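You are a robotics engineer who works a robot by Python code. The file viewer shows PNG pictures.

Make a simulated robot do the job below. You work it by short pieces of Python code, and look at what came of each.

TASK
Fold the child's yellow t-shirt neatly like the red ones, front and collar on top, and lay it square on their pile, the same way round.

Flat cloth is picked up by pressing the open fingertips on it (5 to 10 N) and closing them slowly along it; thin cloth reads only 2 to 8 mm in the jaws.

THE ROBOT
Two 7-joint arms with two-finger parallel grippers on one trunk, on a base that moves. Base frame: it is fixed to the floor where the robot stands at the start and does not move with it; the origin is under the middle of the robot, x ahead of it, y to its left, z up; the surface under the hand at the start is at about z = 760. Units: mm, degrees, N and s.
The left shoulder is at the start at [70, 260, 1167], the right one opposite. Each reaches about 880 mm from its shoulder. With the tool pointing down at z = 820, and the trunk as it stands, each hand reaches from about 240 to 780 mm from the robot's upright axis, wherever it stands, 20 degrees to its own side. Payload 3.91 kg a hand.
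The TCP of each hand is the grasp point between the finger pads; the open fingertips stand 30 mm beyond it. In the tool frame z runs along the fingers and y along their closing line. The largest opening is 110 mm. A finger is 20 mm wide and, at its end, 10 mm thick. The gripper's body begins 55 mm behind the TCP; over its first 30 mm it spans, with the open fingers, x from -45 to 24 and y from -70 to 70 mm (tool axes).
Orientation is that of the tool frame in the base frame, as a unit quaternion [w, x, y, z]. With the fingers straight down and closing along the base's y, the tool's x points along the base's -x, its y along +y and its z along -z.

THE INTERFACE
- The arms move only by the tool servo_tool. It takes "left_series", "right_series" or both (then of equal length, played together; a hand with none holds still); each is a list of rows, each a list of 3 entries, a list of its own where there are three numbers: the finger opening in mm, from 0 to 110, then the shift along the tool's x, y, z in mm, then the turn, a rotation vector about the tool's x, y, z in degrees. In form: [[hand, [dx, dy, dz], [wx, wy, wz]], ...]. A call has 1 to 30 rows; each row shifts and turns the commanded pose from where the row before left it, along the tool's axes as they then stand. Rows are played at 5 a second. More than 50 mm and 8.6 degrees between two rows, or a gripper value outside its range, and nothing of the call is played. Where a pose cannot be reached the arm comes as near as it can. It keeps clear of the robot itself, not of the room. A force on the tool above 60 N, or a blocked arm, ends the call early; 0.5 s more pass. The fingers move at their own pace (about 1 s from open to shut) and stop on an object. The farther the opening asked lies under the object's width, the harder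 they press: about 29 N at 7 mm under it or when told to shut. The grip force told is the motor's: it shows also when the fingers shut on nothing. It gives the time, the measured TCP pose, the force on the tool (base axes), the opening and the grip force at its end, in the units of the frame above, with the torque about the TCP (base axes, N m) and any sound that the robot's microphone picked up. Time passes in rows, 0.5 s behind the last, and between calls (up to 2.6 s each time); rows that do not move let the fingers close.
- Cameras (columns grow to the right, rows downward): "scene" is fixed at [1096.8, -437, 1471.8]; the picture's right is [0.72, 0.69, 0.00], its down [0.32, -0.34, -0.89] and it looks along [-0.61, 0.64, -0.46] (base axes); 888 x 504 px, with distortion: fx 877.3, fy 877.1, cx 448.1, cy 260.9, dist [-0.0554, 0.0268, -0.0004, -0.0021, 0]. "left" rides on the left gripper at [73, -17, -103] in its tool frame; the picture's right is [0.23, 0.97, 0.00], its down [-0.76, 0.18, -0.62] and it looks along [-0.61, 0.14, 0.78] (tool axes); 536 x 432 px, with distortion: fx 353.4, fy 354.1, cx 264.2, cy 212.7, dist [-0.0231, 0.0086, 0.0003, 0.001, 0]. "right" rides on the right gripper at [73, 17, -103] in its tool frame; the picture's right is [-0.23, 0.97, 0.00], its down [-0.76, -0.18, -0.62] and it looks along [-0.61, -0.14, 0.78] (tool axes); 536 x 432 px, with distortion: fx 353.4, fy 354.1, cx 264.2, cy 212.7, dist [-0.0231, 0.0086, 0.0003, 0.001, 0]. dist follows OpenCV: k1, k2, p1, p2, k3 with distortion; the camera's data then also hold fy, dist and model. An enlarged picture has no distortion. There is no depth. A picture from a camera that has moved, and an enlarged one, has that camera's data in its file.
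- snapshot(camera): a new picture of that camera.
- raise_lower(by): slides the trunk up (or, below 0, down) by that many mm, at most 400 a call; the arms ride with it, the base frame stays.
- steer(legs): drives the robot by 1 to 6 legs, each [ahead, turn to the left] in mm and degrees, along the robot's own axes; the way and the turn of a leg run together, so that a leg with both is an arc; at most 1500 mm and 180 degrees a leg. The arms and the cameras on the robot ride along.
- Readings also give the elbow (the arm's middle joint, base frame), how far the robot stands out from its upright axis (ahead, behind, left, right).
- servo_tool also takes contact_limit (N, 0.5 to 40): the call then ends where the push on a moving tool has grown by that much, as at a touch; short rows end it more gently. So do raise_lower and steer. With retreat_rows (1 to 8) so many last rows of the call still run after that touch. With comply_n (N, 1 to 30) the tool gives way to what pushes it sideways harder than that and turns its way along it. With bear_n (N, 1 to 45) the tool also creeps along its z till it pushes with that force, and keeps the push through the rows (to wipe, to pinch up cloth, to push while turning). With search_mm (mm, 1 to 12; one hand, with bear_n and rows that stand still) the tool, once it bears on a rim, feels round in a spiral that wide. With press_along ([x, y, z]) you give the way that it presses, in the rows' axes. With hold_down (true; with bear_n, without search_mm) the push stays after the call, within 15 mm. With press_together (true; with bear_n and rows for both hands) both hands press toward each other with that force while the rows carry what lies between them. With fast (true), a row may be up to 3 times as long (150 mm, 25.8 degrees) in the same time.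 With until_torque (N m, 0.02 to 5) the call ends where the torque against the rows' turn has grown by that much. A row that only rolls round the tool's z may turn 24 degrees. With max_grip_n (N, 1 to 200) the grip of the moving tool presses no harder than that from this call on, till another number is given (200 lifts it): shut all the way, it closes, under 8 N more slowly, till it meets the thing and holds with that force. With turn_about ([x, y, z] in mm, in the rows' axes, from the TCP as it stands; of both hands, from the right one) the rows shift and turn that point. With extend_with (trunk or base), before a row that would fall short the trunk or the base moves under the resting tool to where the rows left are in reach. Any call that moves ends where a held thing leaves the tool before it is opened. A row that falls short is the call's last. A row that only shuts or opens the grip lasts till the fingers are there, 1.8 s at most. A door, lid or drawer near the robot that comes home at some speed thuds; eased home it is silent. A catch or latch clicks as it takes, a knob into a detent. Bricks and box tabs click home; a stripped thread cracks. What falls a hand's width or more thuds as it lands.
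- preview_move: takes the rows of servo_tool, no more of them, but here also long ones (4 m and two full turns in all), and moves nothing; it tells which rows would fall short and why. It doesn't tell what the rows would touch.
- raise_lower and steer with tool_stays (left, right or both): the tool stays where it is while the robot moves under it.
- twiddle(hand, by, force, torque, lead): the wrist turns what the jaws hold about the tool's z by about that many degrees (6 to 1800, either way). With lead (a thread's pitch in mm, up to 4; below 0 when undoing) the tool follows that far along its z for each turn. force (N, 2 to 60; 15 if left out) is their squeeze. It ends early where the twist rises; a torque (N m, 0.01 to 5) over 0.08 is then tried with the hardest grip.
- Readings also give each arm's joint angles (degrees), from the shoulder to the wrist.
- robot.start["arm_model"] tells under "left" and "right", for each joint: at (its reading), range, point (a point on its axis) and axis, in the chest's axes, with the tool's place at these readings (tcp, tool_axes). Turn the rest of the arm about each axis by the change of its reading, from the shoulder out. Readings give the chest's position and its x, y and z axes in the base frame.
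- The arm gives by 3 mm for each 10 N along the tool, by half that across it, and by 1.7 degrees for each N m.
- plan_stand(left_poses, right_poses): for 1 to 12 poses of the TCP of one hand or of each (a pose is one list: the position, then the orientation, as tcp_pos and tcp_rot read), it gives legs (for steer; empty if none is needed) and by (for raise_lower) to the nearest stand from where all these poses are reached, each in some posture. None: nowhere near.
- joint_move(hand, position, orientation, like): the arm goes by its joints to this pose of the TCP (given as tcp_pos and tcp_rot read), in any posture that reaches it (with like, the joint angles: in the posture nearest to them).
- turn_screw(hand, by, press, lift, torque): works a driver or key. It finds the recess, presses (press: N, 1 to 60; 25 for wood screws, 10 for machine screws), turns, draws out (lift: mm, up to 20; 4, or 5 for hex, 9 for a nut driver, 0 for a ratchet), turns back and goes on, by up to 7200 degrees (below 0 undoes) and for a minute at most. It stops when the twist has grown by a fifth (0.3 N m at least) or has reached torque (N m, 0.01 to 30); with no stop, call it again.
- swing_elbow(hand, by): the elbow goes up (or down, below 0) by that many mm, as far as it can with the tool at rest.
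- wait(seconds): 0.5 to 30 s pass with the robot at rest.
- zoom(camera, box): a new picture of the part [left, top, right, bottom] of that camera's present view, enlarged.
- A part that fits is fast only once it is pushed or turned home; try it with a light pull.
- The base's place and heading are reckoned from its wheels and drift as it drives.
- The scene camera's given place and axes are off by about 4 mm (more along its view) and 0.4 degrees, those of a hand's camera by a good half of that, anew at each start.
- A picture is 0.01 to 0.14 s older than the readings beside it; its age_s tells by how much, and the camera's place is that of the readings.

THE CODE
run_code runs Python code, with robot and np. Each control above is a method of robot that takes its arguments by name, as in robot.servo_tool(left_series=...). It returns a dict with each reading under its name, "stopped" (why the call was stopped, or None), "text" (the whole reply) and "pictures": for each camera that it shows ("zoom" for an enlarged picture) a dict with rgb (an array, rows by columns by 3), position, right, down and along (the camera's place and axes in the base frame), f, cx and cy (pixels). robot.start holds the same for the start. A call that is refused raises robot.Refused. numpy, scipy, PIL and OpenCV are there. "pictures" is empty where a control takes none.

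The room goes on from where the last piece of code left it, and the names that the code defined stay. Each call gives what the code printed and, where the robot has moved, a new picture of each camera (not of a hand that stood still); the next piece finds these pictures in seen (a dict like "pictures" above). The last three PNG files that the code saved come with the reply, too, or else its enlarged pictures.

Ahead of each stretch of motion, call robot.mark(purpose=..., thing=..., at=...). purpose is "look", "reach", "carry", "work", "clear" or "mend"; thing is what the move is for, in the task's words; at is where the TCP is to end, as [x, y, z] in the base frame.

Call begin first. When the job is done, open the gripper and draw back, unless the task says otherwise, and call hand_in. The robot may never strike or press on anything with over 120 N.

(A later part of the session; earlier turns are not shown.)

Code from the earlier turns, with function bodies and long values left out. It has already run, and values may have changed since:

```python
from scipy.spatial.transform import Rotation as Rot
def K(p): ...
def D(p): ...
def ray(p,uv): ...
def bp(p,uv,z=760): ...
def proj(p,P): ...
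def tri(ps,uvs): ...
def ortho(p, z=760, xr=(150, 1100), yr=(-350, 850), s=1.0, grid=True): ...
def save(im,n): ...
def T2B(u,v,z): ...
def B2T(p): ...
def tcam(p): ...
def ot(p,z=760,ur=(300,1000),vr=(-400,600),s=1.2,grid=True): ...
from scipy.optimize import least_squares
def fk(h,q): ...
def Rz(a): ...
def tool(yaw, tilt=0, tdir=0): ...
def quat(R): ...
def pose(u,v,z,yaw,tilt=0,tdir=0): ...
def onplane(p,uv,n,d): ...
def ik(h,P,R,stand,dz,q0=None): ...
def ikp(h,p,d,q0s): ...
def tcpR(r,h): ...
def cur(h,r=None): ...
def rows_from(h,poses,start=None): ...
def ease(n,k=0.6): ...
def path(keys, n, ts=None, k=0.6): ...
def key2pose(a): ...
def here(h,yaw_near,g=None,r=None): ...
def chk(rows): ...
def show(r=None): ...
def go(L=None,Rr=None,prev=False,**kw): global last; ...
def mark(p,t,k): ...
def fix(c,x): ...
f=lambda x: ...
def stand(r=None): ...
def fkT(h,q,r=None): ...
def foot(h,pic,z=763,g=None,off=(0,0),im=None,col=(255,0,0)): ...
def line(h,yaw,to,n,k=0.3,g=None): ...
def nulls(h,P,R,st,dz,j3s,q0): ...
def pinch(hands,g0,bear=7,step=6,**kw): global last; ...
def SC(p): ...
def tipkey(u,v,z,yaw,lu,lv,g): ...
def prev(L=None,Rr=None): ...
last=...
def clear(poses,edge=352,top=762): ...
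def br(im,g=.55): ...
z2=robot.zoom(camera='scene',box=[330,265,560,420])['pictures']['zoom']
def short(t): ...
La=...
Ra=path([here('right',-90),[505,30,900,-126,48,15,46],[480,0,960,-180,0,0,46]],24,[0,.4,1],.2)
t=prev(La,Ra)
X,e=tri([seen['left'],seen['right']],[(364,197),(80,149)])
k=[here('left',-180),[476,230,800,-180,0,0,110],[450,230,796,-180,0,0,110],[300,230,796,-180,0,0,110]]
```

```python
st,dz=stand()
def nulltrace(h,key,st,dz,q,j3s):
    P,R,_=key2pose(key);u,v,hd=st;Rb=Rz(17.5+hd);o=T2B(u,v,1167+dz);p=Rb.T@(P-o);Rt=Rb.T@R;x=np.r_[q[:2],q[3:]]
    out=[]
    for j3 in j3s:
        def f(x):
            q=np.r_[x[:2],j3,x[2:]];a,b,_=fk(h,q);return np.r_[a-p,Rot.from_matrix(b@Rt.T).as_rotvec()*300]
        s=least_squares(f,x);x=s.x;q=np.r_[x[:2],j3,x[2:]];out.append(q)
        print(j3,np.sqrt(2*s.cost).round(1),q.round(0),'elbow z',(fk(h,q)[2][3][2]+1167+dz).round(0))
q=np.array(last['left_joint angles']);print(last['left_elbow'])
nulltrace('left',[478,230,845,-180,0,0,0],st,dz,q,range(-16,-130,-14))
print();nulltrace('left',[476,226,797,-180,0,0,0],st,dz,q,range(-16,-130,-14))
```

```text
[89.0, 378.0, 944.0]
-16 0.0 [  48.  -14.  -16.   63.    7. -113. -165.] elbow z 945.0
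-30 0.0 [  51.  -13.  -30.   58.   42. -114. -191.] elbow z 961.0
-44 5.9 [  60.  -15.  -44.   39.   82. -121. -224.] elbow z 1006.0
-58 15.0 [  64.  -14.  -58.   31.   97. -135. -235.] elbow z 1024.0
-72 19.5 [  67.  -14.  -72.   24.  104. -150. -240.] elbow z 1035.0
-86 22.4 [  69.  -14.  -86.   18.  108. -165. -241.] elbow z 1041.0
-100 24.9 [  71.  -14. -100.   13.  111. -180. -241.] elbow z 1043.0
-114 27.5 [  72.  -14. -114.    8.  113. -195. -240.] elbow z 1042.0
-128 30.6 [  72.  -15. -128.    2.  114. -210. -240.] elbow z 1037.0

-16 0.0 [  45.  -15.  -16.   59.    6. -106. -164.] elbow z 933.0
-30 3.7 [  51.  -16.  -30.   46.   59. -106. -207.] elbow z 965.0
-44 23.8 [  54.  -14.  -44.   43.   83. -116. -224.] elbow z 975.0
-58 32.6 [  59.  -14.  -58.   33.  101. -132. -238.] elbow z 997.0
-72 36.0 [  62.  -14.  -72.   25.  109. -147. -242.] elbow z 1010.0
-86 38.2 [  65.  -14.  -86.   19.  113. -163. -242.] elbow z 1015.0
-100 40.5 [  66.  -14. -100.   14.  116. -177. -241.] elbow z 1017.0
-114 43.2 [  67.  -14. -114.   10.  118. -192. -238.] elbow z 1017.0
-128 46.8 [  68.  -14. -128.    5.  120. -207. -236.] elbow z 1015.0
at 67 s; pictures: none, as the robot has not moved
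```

```python
mark("mend","collar of the yellow t-shirt",tipkey(290,226,768,-180,22,0,110))
sk=lambda u,l,z=766:tipkey(u,226,z+10*np.sin(np.radians(l)),-180,l,0,110)
La=path([here('left',-180),sk(482,0,772),sk(480,0)],4,k=.5)+path([sk(480,0),sk(440,2),sk(400,8),sk(350,14),sk(290,22,764)],16,k=.3)
t=prev(La);print(t,chk(rows_from('left',La)))
if 'short' not in t:
    go(La)
    z1=robot.zoom(camera='scene',box=[280,240,620,480])['pictures']['zoom']
```

```text
every row is in reach (20, np.float64(14.8), np.float64(2.2))
[(20, np.float64(14.8), np.float64(2.2))]
t 71.0 stopped None chest z 1167.6
left [278.8, 225.3, 795.0, -179.5, 21.9, 0.2, 109.6] F [-0.4, 0.1, -0.5] grip 0.1 q [15.7, 1.5, -40.9, 117.3, -8.2, -111.9, -131.1]
right [480.4, 0.2, 959.2, -180.0, -0.1, -0.1, 46.6] F [0.3, -0.2, -0.4] grip 0.0 q [104.2, 10.8, -112.1, 61.3, -79.8, 21.5, -40.2]
["left joints allow a turn about the tool's z of: [40.0, -90.0]"]
at 71 s; pictures: scene, left, 141_zoom.png
```

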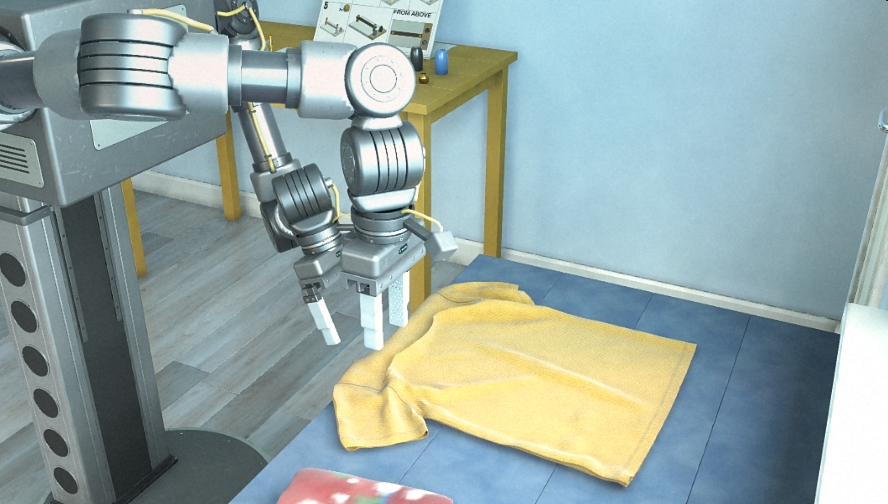

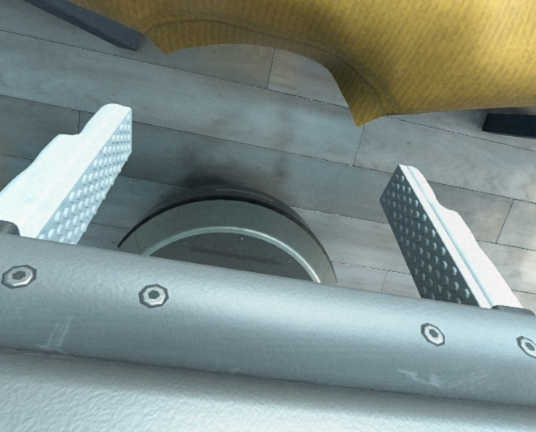

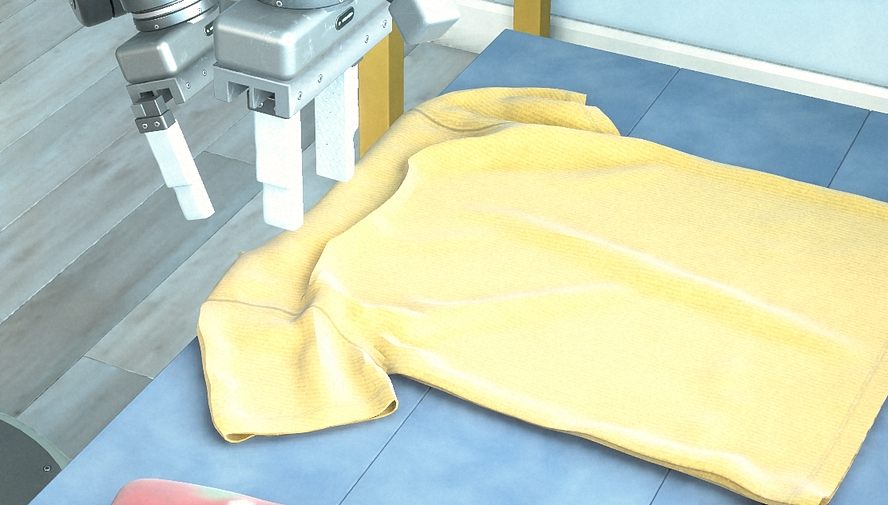

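```python
z1=robot.zoom(camera='scene',box=[310,250,730,504])['pictures']['zoom']
save(ot(SC(z1),766,(280,860),(-100,560),1.6),'c.png')
z2=robot.zoom(camera='scene',box=[320,265,560,455])['pictures']['zoom'];save(z2['rgb'],'b.png')
r_=robot.snapshot(camera='right')['pictures']['right'];save(r_['rgb'],'a.png')
```

```text
at 71 s; pictures: c.png, b.png, a.png
```

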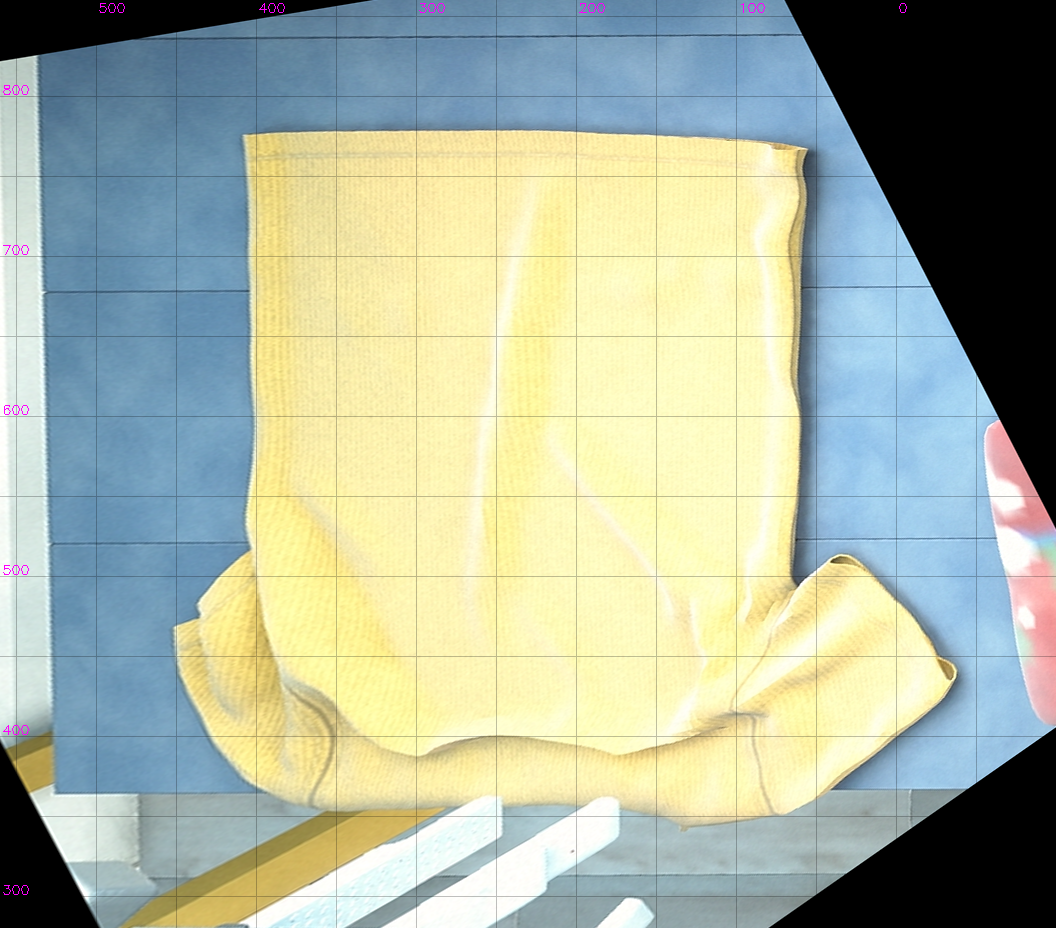

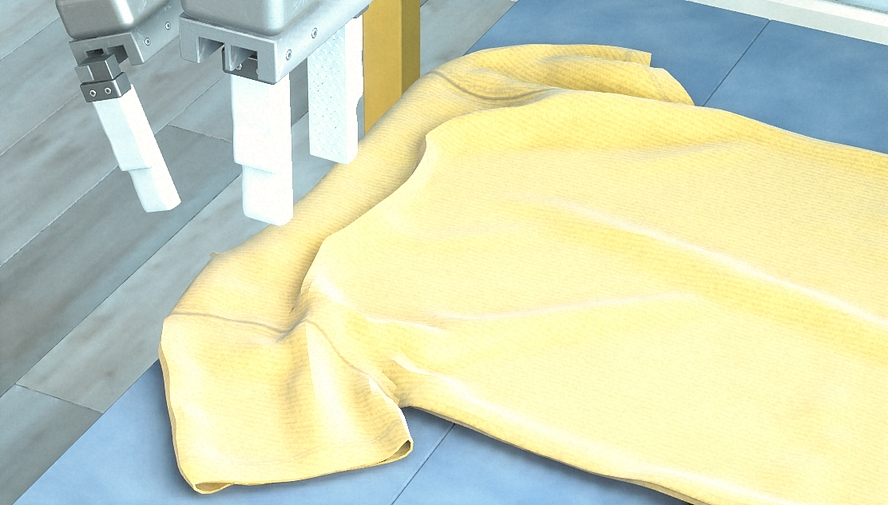

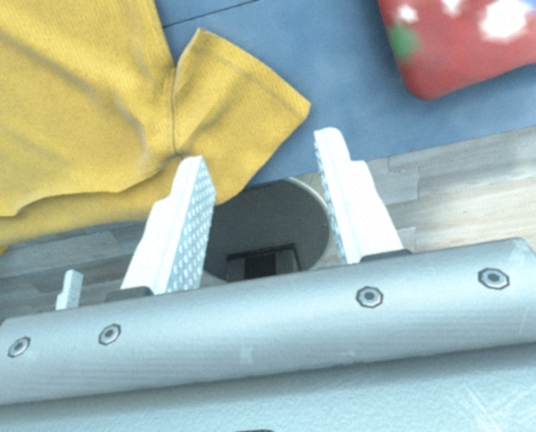

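```python
st,dz=stand();print(st)
for S_ in((100,175,22),(110,175,24),(100,175,20)):
    print(S_)
    for h,a in[('right',[757,385,790,-180,0,0,0]),('right',tipkey(757,279,776,-180,0,45,0)),('left',[452,432,790,-163,0,0,0]),('left',[420,330,930,-190,0,-5,0]),('left',tipkey(415,178,780,-220,0,-15,0))]:
        P,R,_=key2pose(a);print('  ',h,np.round(a[:6]),*ik(h,P,R,S_,0,[100,0,-120,70,-65,20,-30]))
q0=np.array(last['left_joint angles'])
for tgt in[(260,310,950,-180),(330,330,960,-180)]:
    e,q1=ik('left',T2B(*tgt[:3]),tool(tgt[3]),st,dz,[110,15,-120,110,-65,10,-10]);print(tgt,e,q1)
    for t in np.linspace(0,1,7):
        p,R,pts=fkT('left',q0+(q1-q0)*t);print('  ',p.round(0),R[:,2].round(2),pts[3].round(0),pts[5].round(0))
```

```text
(np.float64(-160.57601010760433), np.float64(174.77526992661905), np.float64(0.0779045643363041))
(100, 175, 22)
   right [ 757  385  790 -180    0    0] 17.0 [  84.  -17. -145.   22.  -54.   44.  -10.]
   right [ 757.  258.  797. -180.    0.   45.] 0.0 [ 73.  36. -96.  77. -31.  12. -27.]
   left [ 452  432  790 -163    0    0] 0.0 [  87.   14. -110.  111.  -71.  -10.    1.]
   left [ 420  330  930 -190    0   -5] 0.0 [ 104.    5. -100.  126.  -70.    5.   -1.]
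   left [ 415.  186.  809. -220.    0.  -15.] 0.0 [ 72. -10. -93. 107. -79. -18. -39.]
(110, 175, 24)
   right [ 757  385  790 -180    0    0] 4.0 [  84.  -16. -145.   23.  -56.   44.  -10.]
   right [ 757.  258.  797. -180.    0.   45.] 0.0 [ 68.  40. -88.  81. -36.   8. -29.]
   left [ 452  432  790 -163    0    0] 0.0 [  85.   13. -108.  111.  -73.  -11.    0.]
   left [ 420  330  930 -190    0   -5] 0.0 [103.   3. -99. 126. -71.   5.  -1.]
   left [ 415.  186.  809. -220.    0.  -15.] 0.0 [  84.  -13. -107.  109.  -62.  -12.  -35.]
(100, 175, 20)
   right [ 757  385  790 -180    0    0] 24.0 [  84.  -19. -145.   22.  -53.   43.  -10.]
   right [ 757.  258.  797. -180.    0.   45.] 0.0 [  79.   32. -110.   76.  -22.   16.  -21.]
   left [ 452  432  790 -163    0    0] 1.0 [ 103.    5. -138.  115.  -42.   -5.    9.]
   left [ 420  330  930 -190    0   -5] 0.0 [ 115.    3. -114.  128.  -53.    6.    2.]
   left [ 415.  186.  809. -220.    0.  -15.] 0.0 [  84.  -10. -107.  111.  -62.  -13.  -33.]
(260, 310, 950, -180) 1.0 [ 113.   19. -112.  125.  -66.   11.   14.]
   [279. 225. 795.] [ 0.37  0.   -0.93] [ 34. 425. 809.] [208. 225. 971.]
   [340. 137. 902.] [ 0.72 -0.29 -0.63] [125. 440. 856.] [ 202.  191. 1021.]
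   [322.  59. 976.] [ 0.68 -0.62 -0.38] [200. 456. 925.] [ 192.  177. 1048.]
   [272.  29. 983.] [ 0.42 -0.81 -0.4 ] [ 253.  473. 1011.] [ 193.  184. 1059.]
   [242.  69. 947.] [ 0.18 -0.74 -0.65] [ 279.  491. 1107.] [ 208.  210. 1069.]
   [245. 174. 921.] [ 0.06 -0.42 -0.9 ] [ 279.  511. 1206.] [ 234.  254. 1093.]
   [255. 311. 947.] [-0.02  0.   -1.  ] [ 251.  531. 1300.] [ 259.  311. 1137.]
(330, 330, 960, -180) 0.0 [ 114.   20. -116.  110.  -66.   16.   -2.]
   [279. 225. 795.] [ 0.37  0.   -0.93] [ 34. 425. 809.] [208. 225. 971.]
   [345. 136. 888.] [ 0.71 -0.27 -0.65] [126. 441. 856.] [ 210.  187. 1011.]
   [342.  61. 946.] [ 0.69 -0.58 -0.44] [201. 458. 926.] [ 211.  171. 1029.]
   [314.  37. 946.] [ 0.46 -0.75 -0.48] [ 253.  476. 1013.] [ 227.  179. 1037.]
   [305.  84. 917.] [ 0.24 -0.66 -0.71] [ 279.  496. 1110.] [ 258.  210. 1051.]
   [320. 194. 910.] [ 0.11 -0.36 -0.93] [ 277.  517. 1210.] [ 298.  262. 1086.]
   [328. 328. 957.] [-0.01 -0.   -1.  ] [ 248.  539. 1304.] [ 331.  329. 1147.]
at 71 s; pictures: none, as the robot has not moved
```

```python
q=np.array(last['left_joint angles'])
for key in([279,225,795,-180,22,0,0],[275,300,870,-180,25,0,0],[270,320,880,-180,35,0,0]):
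    print(key);nulltrace('left',key,st,dz,q,range(-41,-140,-12))
```

```text
[279, 225, 795, -180, 22, 0, 0]
-41 0.0 [  16.    2.  -41.  117.   -8. -112. -132.] elbow z 809.0
-53 0.0 [  22.    7.  -53.  117.   11. -112. -137.] elbow z 823.0
-65 0.0 [  29.   11.  -65.  117.   30. -113. -143.] elbow z 844.0
-77 0.0 [  37.   13.  -77.  116.   47. -114. -147.] elbow z 870.0
-89 0.0 [  45.   13.  -89.  115.   63. -116. -152.] elbow z 901.0
-101 0.0 [  53.   12. -101.  114.   79. -119. -155.] elbow z 936.0
-113 0.0 [  61.    9. -113.  113.   94. -122. -157.] elbow z 974.0
-125 0.0 [  69.    4. -125.  111.  108. -127. -158.] elbow z 1014.0
-137 0.0 [  76.   -2. -137.  109.  122. -132. -157.] elbow z 1053.0
[275, 300, 870, -180, 25, 0, 0]
-41 0.0 [  21.   10.  -41.  132.   10. -123. -147.] elbow z 827.0
-53 0.0 [  29.   17.  -53.  132.   24. -123. -147.] elbow z 852.0
-65 0.0 [  36.   21.  -65.  132.   37. -123. -147.] elbow z 883.0
-77 0.0 [  45.   24.  -77.  132.   49. -123. -147.] elbow z 917.0
-89 0.0 [  53.   25.  -89.  132.   60. -123. -147.] elbow z 954.0
-101 0.0 [  61.   24. -101.  132.   72. -123. -147.] elbow z 992.0
-113 0.0 [  70.   22. -113.  132.   84. -123. -147.] elbow z 1031.0
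-125 0.0 [  78.   18. -125.  132.   96. -123. -147.] elbow z 1072.0
-137 0.0 [  85.   12. -137.  132.  110. -123. -147.] elbow z 1111.0
[270, 320, 880, -180, 35, 0, 0]
-41 0.0 [  19.   16.  -41.  139.    2. -116. -138.] elbow z 825.0
-53 0.0 [  26.   23.  -53.  139.   14. -116. -136.] elbow z 853.0
-65 0.0 [  34.   27.  -65.  139.   24. -116. -134.] elbow z 885.0
-77 0.0 [  42.   30.  -77.  139.   34. -115. -133.] elbow z 918.0
-89 0.0 [  51.   31.  -89.  139.   43. -114. -131.] elbow z 953.0
-101 0.0 [  59.   31. -101.  139.   52. -114. -130.] elbow z 989.0
-113 0.0 [  68.   29. -113.  140.   61. -113. -128.] elbow z 1026.0
-125 0.0 [  76.   25. -125.  140.   72. -112. -127.] elbow z 1063.0
-137 0.0 [  83.   20. -137.  141.   83. -110. -125.] elbow z 1101.0
at 71 s; pictures: none, as the robot has not moved
```

```python
for key in([440,400,890,-170,50,-10,0],[470,410,890,-170,45,-15,0]):
    P,R,_=key2pose(key);e,q1=ik('left',P,R,st,dz,q);print(key,e,q1);nulltrace('left',key,st,dz,q1,range(int(q1[2]),-147,-12))
```

```text
[440, 400, 890, -170, 50, -10, 0] 0.0 [ 80.  46. -98. 116. -38. -51. -35.]
-98 0.0 [ 80.  46. -98. 116. -38. -51. -35.] elbow z 1115.0
-110 0.0 [  88.   44. -110.  116.  -32.  -50.  -31.] elbow z 1148.0
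-122 0.0 [  96.   41. -122.  116.  -27.  -49.  -27.] elbow z 1182.0
-134 0.0 [ 103.   37. -134.  117.  -20.  -48.  -23.] elbow z 1217.0
-146 0.0 [ 109.   30. -146.  117.  -12.  -48.  -18.] elbow z 1252.0
[470, 410, 890, -170, 45, -15, 0] 0.0 [ 48.  39. -41. 106. -63. -46. -55.]
-41 0.0 [ 48.  39. -41. 106. -63. -46. -55.] elbow z 978.0
-53 0.0 [ 54.  43. -53. 106. -57. -43. -51.] elbow z 1010.0
-65 0.0 [ 61.  45. -65. 107. -51. -41. -47.] elbow z 1041.0
-77 0.0 [ 69.  47. -77. 107. -45. -39. -44.] elbow z 1072.0
-89 0.0 [ 76.  47. -89. 108. -40. -38. -40.] elbow z 1102.0
-101 0.0 [  84.   47. -101.  108.  -34.  -36.  -37.] elbow z 1133.0
-113 0.0 [  92.   45. -113.  108.  -28.  -35.  -33.] elbow z 1164.0
-125 0.0 [  99.   42. -125.  108.  -22.  -34.  -29.] elbow z 1196.0
-137 0.0 [ 105.   37. -137.  109.  -15.  -33.  -24.] elbow z 1228.0
at 71 s; pictures: none, as the robot has not moved
```

```python
mark("reach","left sleeve of the yellow t-shirt",[455,420,895])
k=[here('left',-180),tipkey(298,252,830,-178,40,0,90),tipkey(385,340,868,-172,48,-6,60),tipkey(478,412,875,-168,47,-12,44)]
La=path(k,12,k=.5);t=prev(La);print(t,chk(rows_from('left',La)),clear(La))
if 'short' not in t:
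    go(La);print(last['left_elbow'])
    last=robot.swing_elbow(hand='left',by=float(1170-last['left_elbow'][2]));show();print(last['left_elbow'])
```

```text
left hand would fall short: row 9, 10, 11, 12 (row 9: the arm would meet the robot's body; short by 8.0 mm and 1.0 degrees; another posture of the arm reaches the last pose; with extend_with the robot looks for a place from which the rows are in reach) (12, np.float64(37.8), np.float64(7.0)) 112.5
at 71 s; pictures: scene
```

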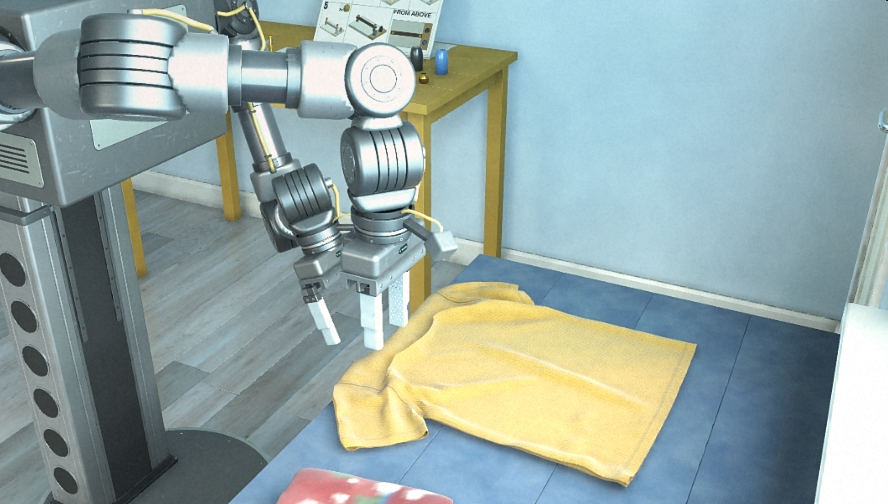

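```python
for a,b,c in [((40,0),(48,-6),(50,-25)),((40,-10),(50,-20),(50,-20)),((42,5),(58,0),(58,-10)),((40,10),(55,10),(55,0)),((35,-15),(45,-30),(45,-30))]:
  for vv in(412,370):
    k=[here('left',-180),tipkey(298,240,830,-178,*a,90),tipkey(390,226+(vv-226)*.6,868,-172,*b,60),tipkey(485,vv,875,-168,*c,44)]
    La=path(k,14,k=.4);print(a,b,c,vv,short(prev(La)))
```

```text
(40, 0) (48, -6) (50, -25) 412 left hand would fall short: row 10, 11, 12, 13, 14 (row 10: the arm would meet the robot's body; short by 11.0 mm and 1.0 degrees; another posture of the arm reaches the 
(40, 0) (48, -6) (50, -25) 370 left hand would fall short: row 11, 12, 13, 14 (row 11: the arm would meet the robot's body; short by 19.0 mm and 3.0 degrees; another posture of the arm reaches the last
(40, -10) (50, -20) (50, -20) 412 left hand would fall short: row 7, 8, 9, 10, 11, 12, 13, 14 (row 7: joint 7 at its end (1 is at the shoulder); short by 19.0 mm and 2.0 degrees; another posture of the ar
(40, -10) (50, -20) (50, -20) 370 left hand would fall short: row 8, 9, 10, 11, 12, 13, 14 (row 8: joint 7 at its end (1 is at the shoulder); short by 31.0 mm and 3.0 degrees; another posture of the arm r
(42, 5) (58, 0) (58, -10) 412 OK
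(42, 5) (58, 0) (58, -10) 370 OK
(40, 10) (55, 10) (55, 0) 412 left hand would fall short: row 2, 3 (row 2: joint 6 at its end (1 is at the shoulder); short by 12.0 mm and 4.0 degrees; another posture of the arm reaches the last pose
(40, 10) (55, 10) (55, 0) 370 left hand would fall short: row 2, 3 (row 2: joint 6 at its end (1 is at the shoulder); short by 9.0 mm and 3.0 degrees; another posture of the arm reaches the last pose;
(35, -15) (45, -30) (45, -30) 412 left hand would fall short: row 6, 7, 8, 9, 10, 11, 12, 13, 14 (row 6: joint 7 at its end (1 is at the shoulder); short by 28.0 mm and 5.0 degrees; another posture of the
(35, -15) (45, -30) (45, -30) 370 left hand would fall short: row 6, 7, 8, 9, 10, 11, 12, 13, 14 (row 6: joint 7 at its end (1 is at the shoulder); short by 22.0 mm and 4.0 degrees; another posture of the
at 71 s; pictures: scene
```

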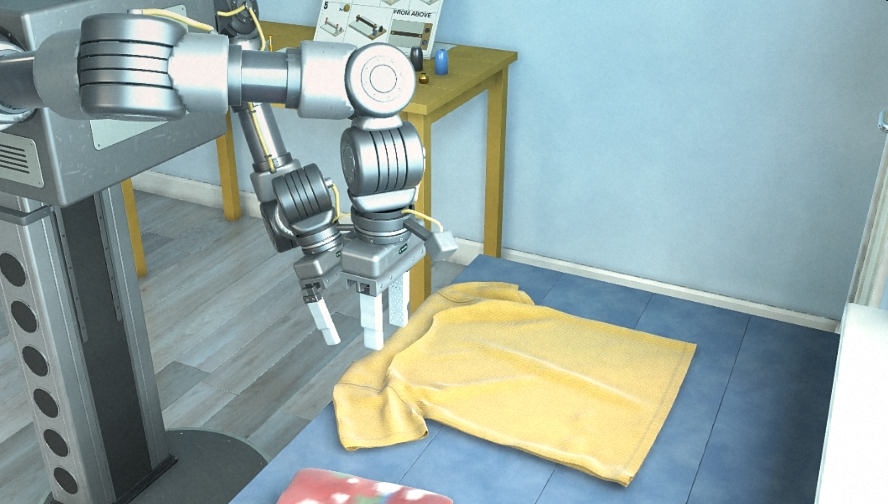

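```python
k=[here('left',-180),tipkey(298,240,830,-178,42,5,90),tipkey(390,226+(412-226)*.6,868,-172,58,0,60),tipkey(485,412,875,-168,58,-10,44)]
La=path(k,14,k=.4);t=prev(La);print(t,chk(rows_from('left',La)),clear(La))
if 'short' not in t:
    go(La);print(last['left_elbow'])
    q=np.array(last['left_joint angles']);nulltrace('left',here('left',-170),*stand(),q,range(int(q[2]),-147,-12))
```

```text
every row is in reach (14, np.float64(33.3), np.float64(7.3)) 95.0
[(14, np.float64(33.3), np.float64(7.3))]
t 74.6 stopped None chest z 1167.6
left [459.9, 415.8, 891.7, -168.1, 58.2, -10.0, 42.8] F [-1.0, 0.0, -0.7] grip 0.0 q [40.1, 43.6, -48.0, 113.8, -29.8, -56.9, -75.5]
right [480.4, 0.2, 959.3, -180.0, -0.1, -0.1, 46.6] F [0.4, -0.2, -0.3] grip 0.1 q [104.2, 10.8, -112.1, 61.3, -79.8, 21.5, -40.2]
["left joints allow a turn about the tool's z of: [110.0, -230.0]"]
[-98.0, 682.0, 959.0]
-48 0.0 [ 40.  44. -48. 114. -30. -57. -76.] elbow z 960.0
-60 0.0 [ 48.  47. -60. 114. -26. -56. -70.] elbow z 993.0
-72 0.0 [ 56.  49. -72. 114. -22. -55. -65.] elbow z 1024.0
-84 0.0 [ 64.  50. -84. 114. -19. -55. -60.] elbow z 1055.0
-96 0.0 [ 73.  50. -96. 114. -15. -54. -56.] elbow z 1085.0
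-108 0.0 [  81.   48. -108.  114.  -11.  -54.  -51.] elbow z 1116.0
-120 0.0 [  89.   46. -120.  114.   -7.  -53.  -46.] elbow z 1147.0
-132 0.0 [  96.   42. -132.  114.   -3.  -53.  -41.] elbow z 1181.0
-144 0.0 [ 103.   36. -144.  114.    3.  -53.  -34.] elbow z 1215.0
at 75 s; pictures: scene, left
```

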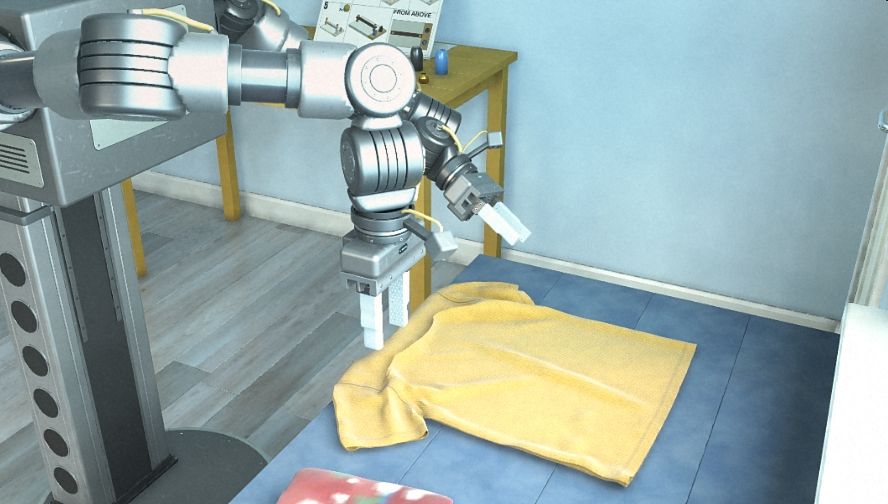

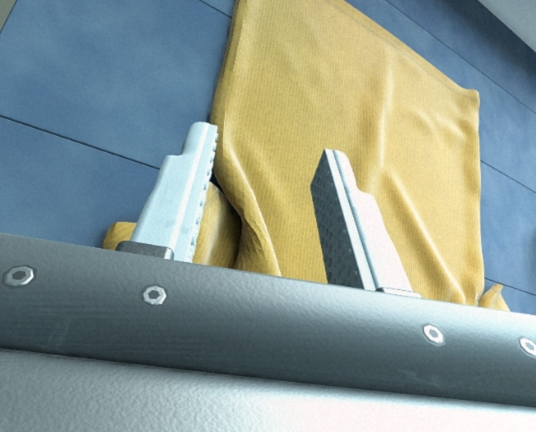

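```python
last=robot.swing_elbow(hand='left',by=190);show()
La=path([here('left',-168),[462,425,885,-165,0,0,44]],9,k=.5);t=prev(La);print(t,chk(rows_from('left',La)))
if 'short' not in t: go(La)
for S_ in((120,175,24),(125,175,25),(130,175,24)):
    print(S_)
    for h,a in[('right',[757,385,788,-180,0,0,0]),('left',[420,260,900,-200,0,-8,0]),('left',tipkey(415,178,780,-220,0,-15,0))]:
        P,R,_=key2pose(a);print('  ',h,np.round(a[:6]),*ik(h,P,R,S_,0,[100,0,-120,70,-65,20,-30]))
for S_ in((125,175,-8),(125,175,-12)):
    print(S_)
    for h,a in[('left',[750,75,788,-180,0,0,0]),('left',tipkey(757,173,776,-180,0,-45,0)),('right',[440,-10,788,-230,0,0,0]),('right',tipkey(420,272,780,-150,0,22,0))]:
        P,R,_=key2pose(a);print('  ',h,np.round(a[:6]),*ik(h,P,R,S_,0,[100,0,-120,70,-65,20,-30]))
```

```text
t 76.6 stopped None chest z 1167.0
left [459.9, 415.1, 891.5, -167.9, 58.2, -10.1, 42.8] F [-1.4, -0.4, -1.4] grip 0.1 q [90.1, 45.4, -121.7, 114.3, -6.4, -53.4, -45.6]
right [480.5, -0.2, 959.3, -180.0, -0.1, -0.1, 46.6] F [0.1, -0.1, -0.4] grip 0.1 q [104.3, 10.8, -112.1, 61.3, -79.9, 21.5, -40.2]
[]
every row is in reach (9, np.float64(1.7), np.float64(8.2))
[(9, np.float64(1.7), np.float64(8.2))]
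t 78.9 stopped None chest z 1167.9
left [462.1, 425.8, 884.8, -165.3, -0.1, 0.1, 42.8] F [-0.2, 0.5, 0.4] grip 0.0 q [101.1, 21.0, -120.1, 72.5, -68.1, 17.6, -23.2]
right [480.4, 0.2, 959.3, -180.0, -0.1, -0.1, 46.6] F [0.2, -0.1, 0.0] grip 0.0 q [104.2, 10.8, -112.1, 61.3, -79.8, 21.5, -40.1]
["left joints allow a turn about the tool's z of: [160.0, -200.0]"]
(120, 175, 24)
   right [ 757  385  788 -180    0    0] 0.0 [  84.  -17. -144.   22.  -57.   44.  -11.]
   left [ 420  260  900 -200    0   -8] 0.0 [ 92.  -6. -92. 122. -79.  -2.  -6.]
   left [ 415.  186.  809. -220.    0.  -15.] 0.0 [  80.  -13. -102.  111.  -69.  -15.  -34.]
(125, 175, 25)
   right [ 757  385  788 -180    0    0] 0.0 [  83.  -15. -134.   19.  -66.   36.  -20.]
   left [ 420  260  900 -200    0   -8] 1.0 [ 100.   -8. -101.  122.  -67.    0.   -5.]
   left [ 415.  186.  809. -220.    0.  -15.] 0.0 [  85.  -15. -108.  111.  -61.  -13.  -32.]
(130, 175, 24)
   right [ 757  385  788 -180    0    0] 23.0 [  87.   -4. -117.   45.  -65.   15.  -12.]
   left [ 420  260  900 -200    0   -8] 0.0 [ 100.   -7. -101.  125.  -67.   -1.   -3.]
   left [ 415.  186.  809. -220.    0.  -15.] 0.0 [  80.  -13. -103.  113.  -68.  -16.  -32.]
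(125, 175, -8)
   left [ 750   75  788 -180    0    0] 2.0 [  88.  -21. -145.   36.  -49.   40.   -9.]
   left [ 757.  194.  797. -180.    0.  -45.] 0.0 [  83.   27. -117.   74.  -19.   23.  -23.]
   right [ 440  -10  788 -230    0    0] 0.0 [  98.    8. -133.  130.  -51.  -19.   65.]
   right [ 420.  261.  808. -150.    0.   22.] 0.0 [  80.  -10. -105.  113.  -60.  -23.  -12.]
(125, 175, -12)
   left [ 750   75  788 -180    0    0] 0.0 [  83.  -14. -116.   28.  -72.   18.  -32.]
   left [ 757.  194.  797. -180.    0.  -45.] 0.0 [  80.   34. -111.   79.  -23.   20.  -26.]
   right [ 440  -10  788 -230    0    0] 0.0 [ 100.    3. -134.  127.  -48.  -16.   62.]
   right [ 420.  261.  808. -150.    0.   22.] 0.0 [  79.  -13. -105.  110.  -60.  -21.  -15.]
at 79 s; pictures: scene, left
```

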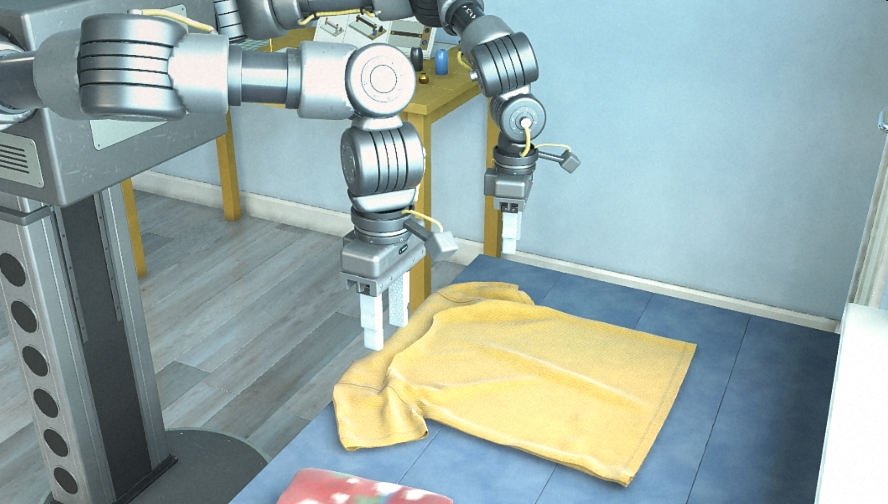

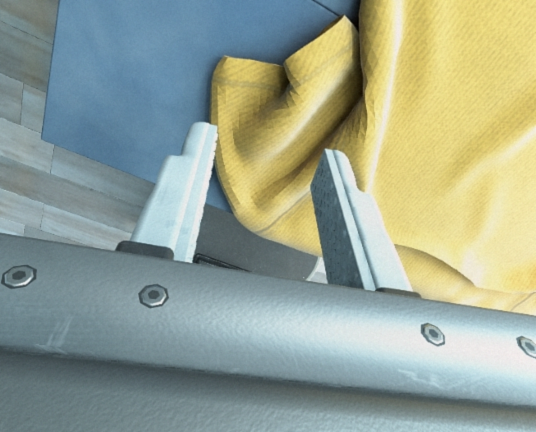

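```python
robot.mark(purpose="reach",thing="left hem corner of the yellow t-shirt",at=[float(a) for a in T2B(757,385,790)])
last=robot.steer(legs=[[298,0],[0,25.5]],tool_stays='left');show();print(stand())
```

```text
t 84.5 stopped None chest z 1166.7
left [455.1, 429.2, 885.2, -164.9, 0.0, 0.1, 42.8] F [-0.3, -0.1, 0.5] grip 0.2 q [104.3, 37.6, -115.4, 137.9, -70.6, -4.3, 21.6]
right [726.5, 5.9, 959.6, -179.7, -0.1, -0.1, 46.6] F [0.4, -0.0, -0.1] grip 0.0 q [104.3, 10.8, -112.1, 61.3, -79.9, 21.6, -40.2]
['cut short: leg 1']
((np.float64(84.37855781447911), np.float64(176.49563445351447), np.float64(0.43850170663630905)), np.float64(-0.2999999999999545))
at 84 s; pictures: scene, right, left
```

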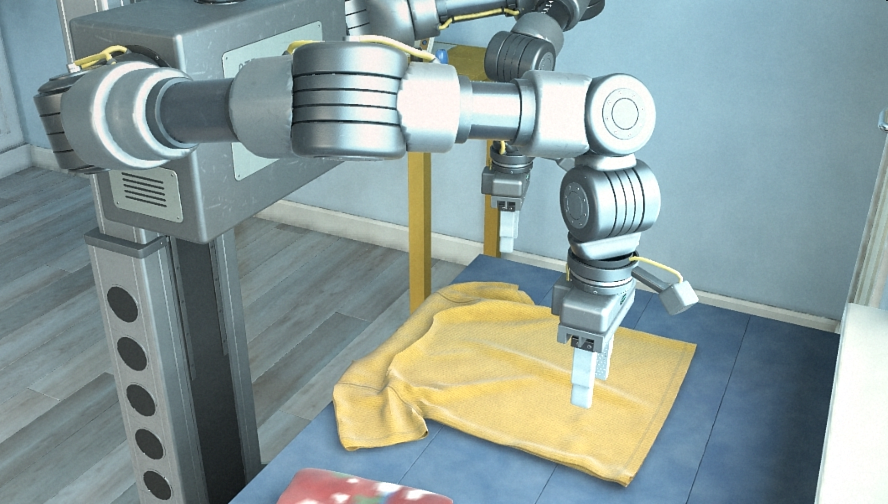

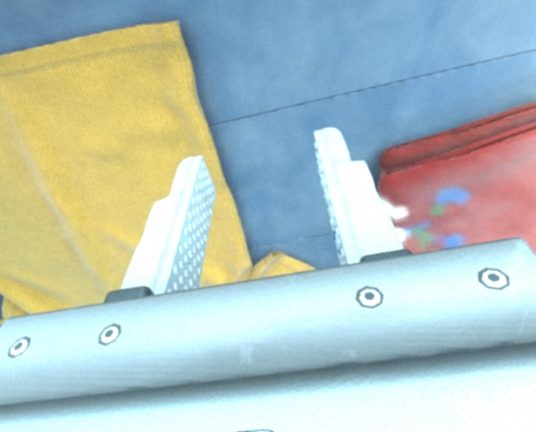

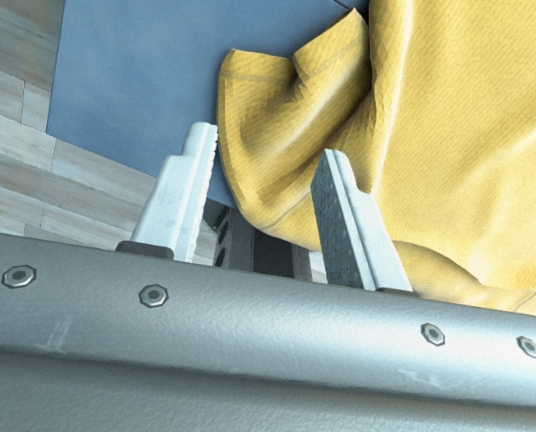

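```python
P4=dict(seen)
last=robot.steer(legs=[[42,24.5]],tool_stays='left');show();print(stand())
```

```text
t 88.8 stopped None chest z 1166.3
left [455.5, 429.0, 884.9, -164.7, -0.3, 0.1, 42.8] F [-0.3, -0.0, 0.1] grip 0.0 q [101.5, 10.1, -108.8, 121.1, -70.0, 1.5, 9.6]
right [780.7, 296.5, 959.1, -155.0, -0.1, -0.1, 46.6] F [0.3, 0.1, -0.4] grip 0.0 q [104.2, 10.6, -112.0, 60.9, -80.2, 21.6, -40.7]
[]
((np.float64(125.59942000145396), np.float64(185.51785815737082), np.float64(24.930551424612382)), np.float64(-0.7000000000000455))
at 89 s; pictures: scene, right
```

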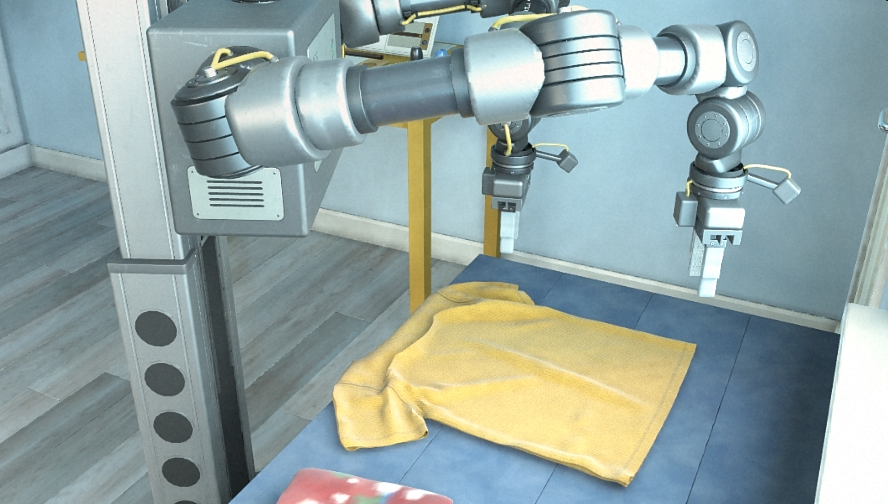

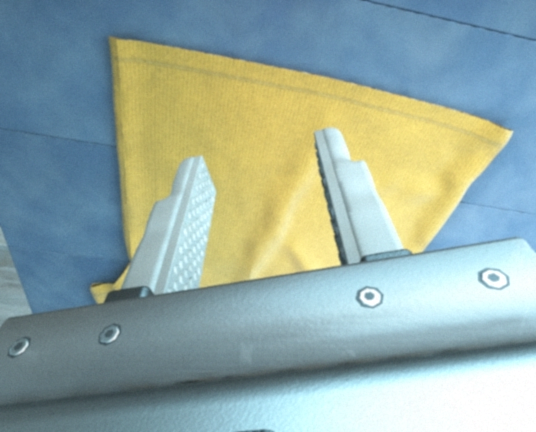

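```python
P5=dict(seen);P5['left']=robot.snapshot(camera='left')['pictures']['left']
save(ot(P5['right'],765,(560,860),(0,500),2),'a.png')
save(ot(P5['left'],768,(330,560),(280,560),3),'b.png')
zs=robot.zoom(camera='scene',box=[410,265,570,345])['pictures']['zoom'];save(zs['rgb'],'c.png')
print(B2T(bp(P5['right'],[(110,37),(513,131)],764)).round(1))
print(B2T(bp(SC(P5['scene']),[(697,344),(627,487)],764)).round(1))
```

```text
[[766.9 415.7 764. ]
 [762.1  58.8 764. ]]
[[776.1 411.8 764. ]
 [768.4  58.7 764. ]]
at 89 s; pictures: a.png, b.png, c.png
```

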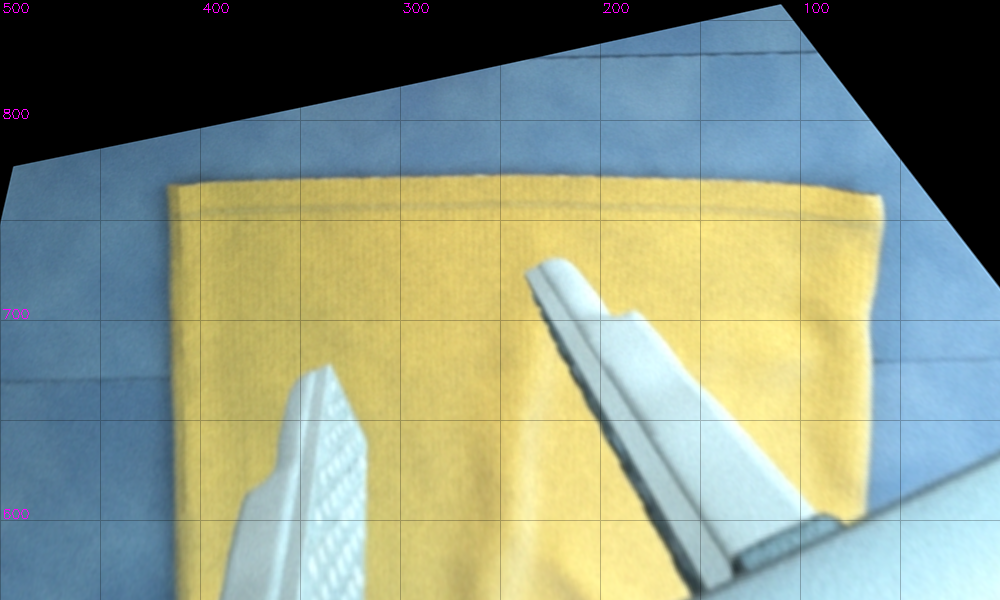

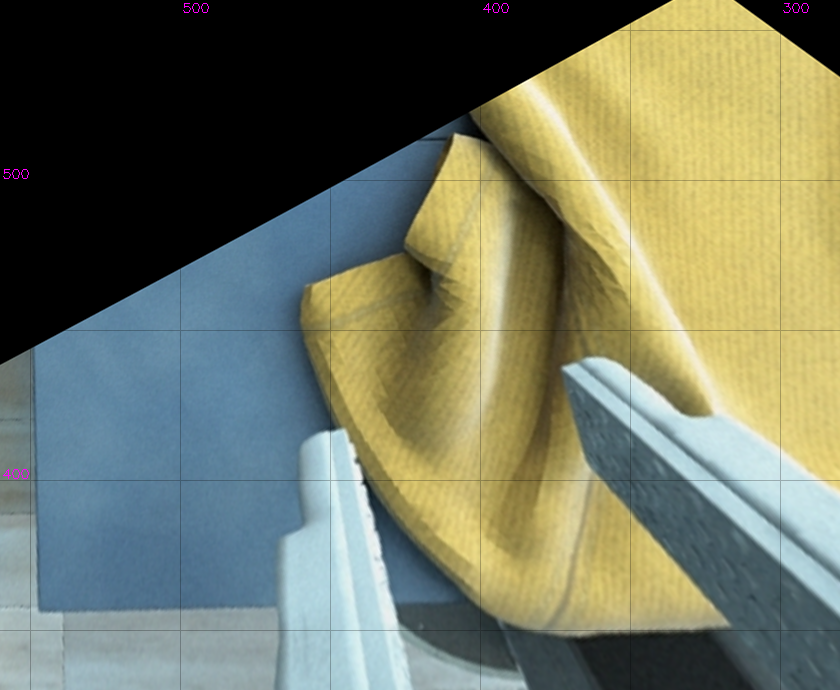

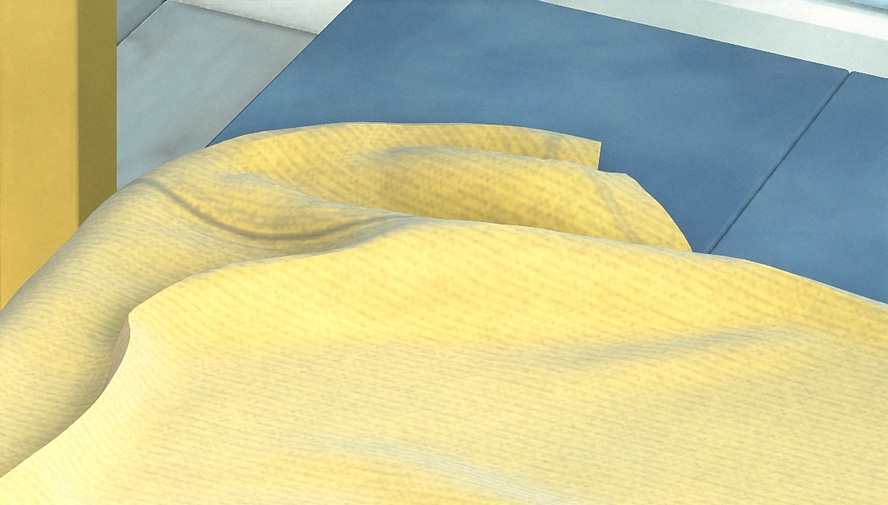

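```python
mark("reach","left hem corner and sleeve of the yellow t-shirt",[748,391,792])
Ra=path([here('right',-155),[750,386,850,-178,0,0,38],[748,391,800,-180,0,0,38]],9,k=.6)
La=path([here('left',-165),[444,435,803,-163,0,0,37]],9,k=.6)
ext=lambda A:A+[(A[-1][0]-np.array([0,0,14.]),A[-1][1],A[-1][2])]
t=prev(ext(La),ext(Ra));print(t)
if 'short' not in t:
    go(La,Ra)
    save(np.hstack([foot('left',last['pictures']['left']),foot('right',last['pictures']['right'])]),'a.png')
```

```text
every row is in reach
[(9, np.float64(11.9), np.float64(0.3)), (9, np.float64(27.9), np.float64(4.8))]
t 90.9 stopped None chest z 1166.2
left [444.3, 435.4, 802.7, -163.3, -0.1, 0.2, 36.9] F [-0.0, -0.1, 0.1] grip 0.0 q [91.4, 10.1, -114.7, 117.5, -67.7, -9.8, 7.0]
right [748.3, 390.7, 799.2, -179.7, -0.2, -0.3, 39.6] F [0.1, 0.1, -0.3] grip 0.3 q [87.5, -9.2, -126.1, 35.8, -65.5, 26.7, -13.8]
["left joints allow a turn about the tool's z of: [180.0, -160.0]", "right joints allow a turn about the tool's z of: [210.0, -180.0]"]
Traceback (most recent call last):
  File "code61", line 9, in <module>
    save(np.hstack([foot('left',last['pictures']['left']),foot('right',last['pictures']['right'])]),'a.png')
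                                ~~~~~~~~~~~~~~~~^^^^^^^^
KeyError: 'left'
at 91 s; pictures: scene, right, left
```

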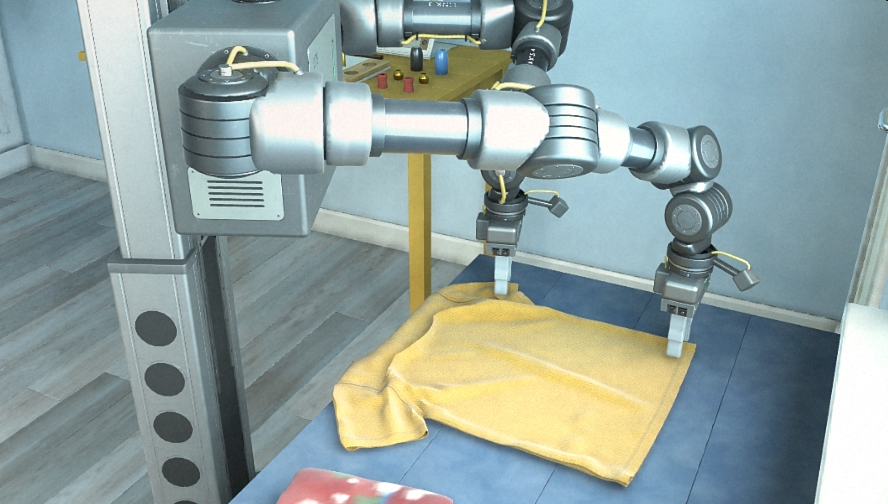

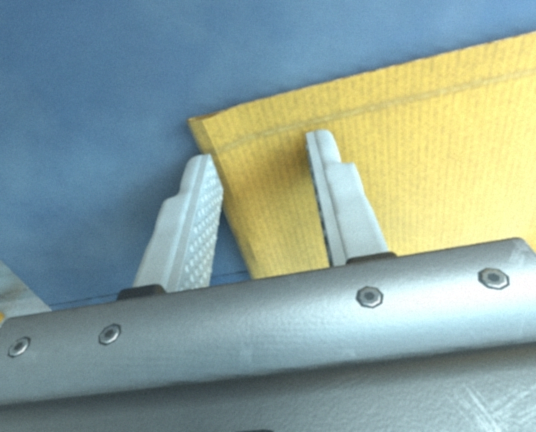

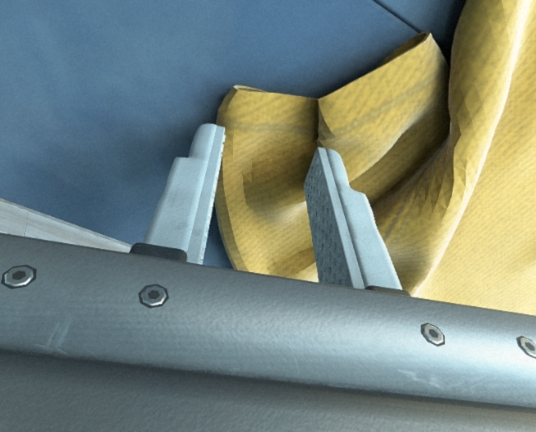

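```python
save(np.hstack([foot('left',seen['left'],765),foot('right',seen['right'],764)]),'a.png')
save(np.hstack([ot(seen['left'],766,(390,520),(370,500),4),ot(seen['right'],764,(690,820),(330,460),4)]),'b.png')
```

```text
at 91 s; pictures: a.png, b.png
```

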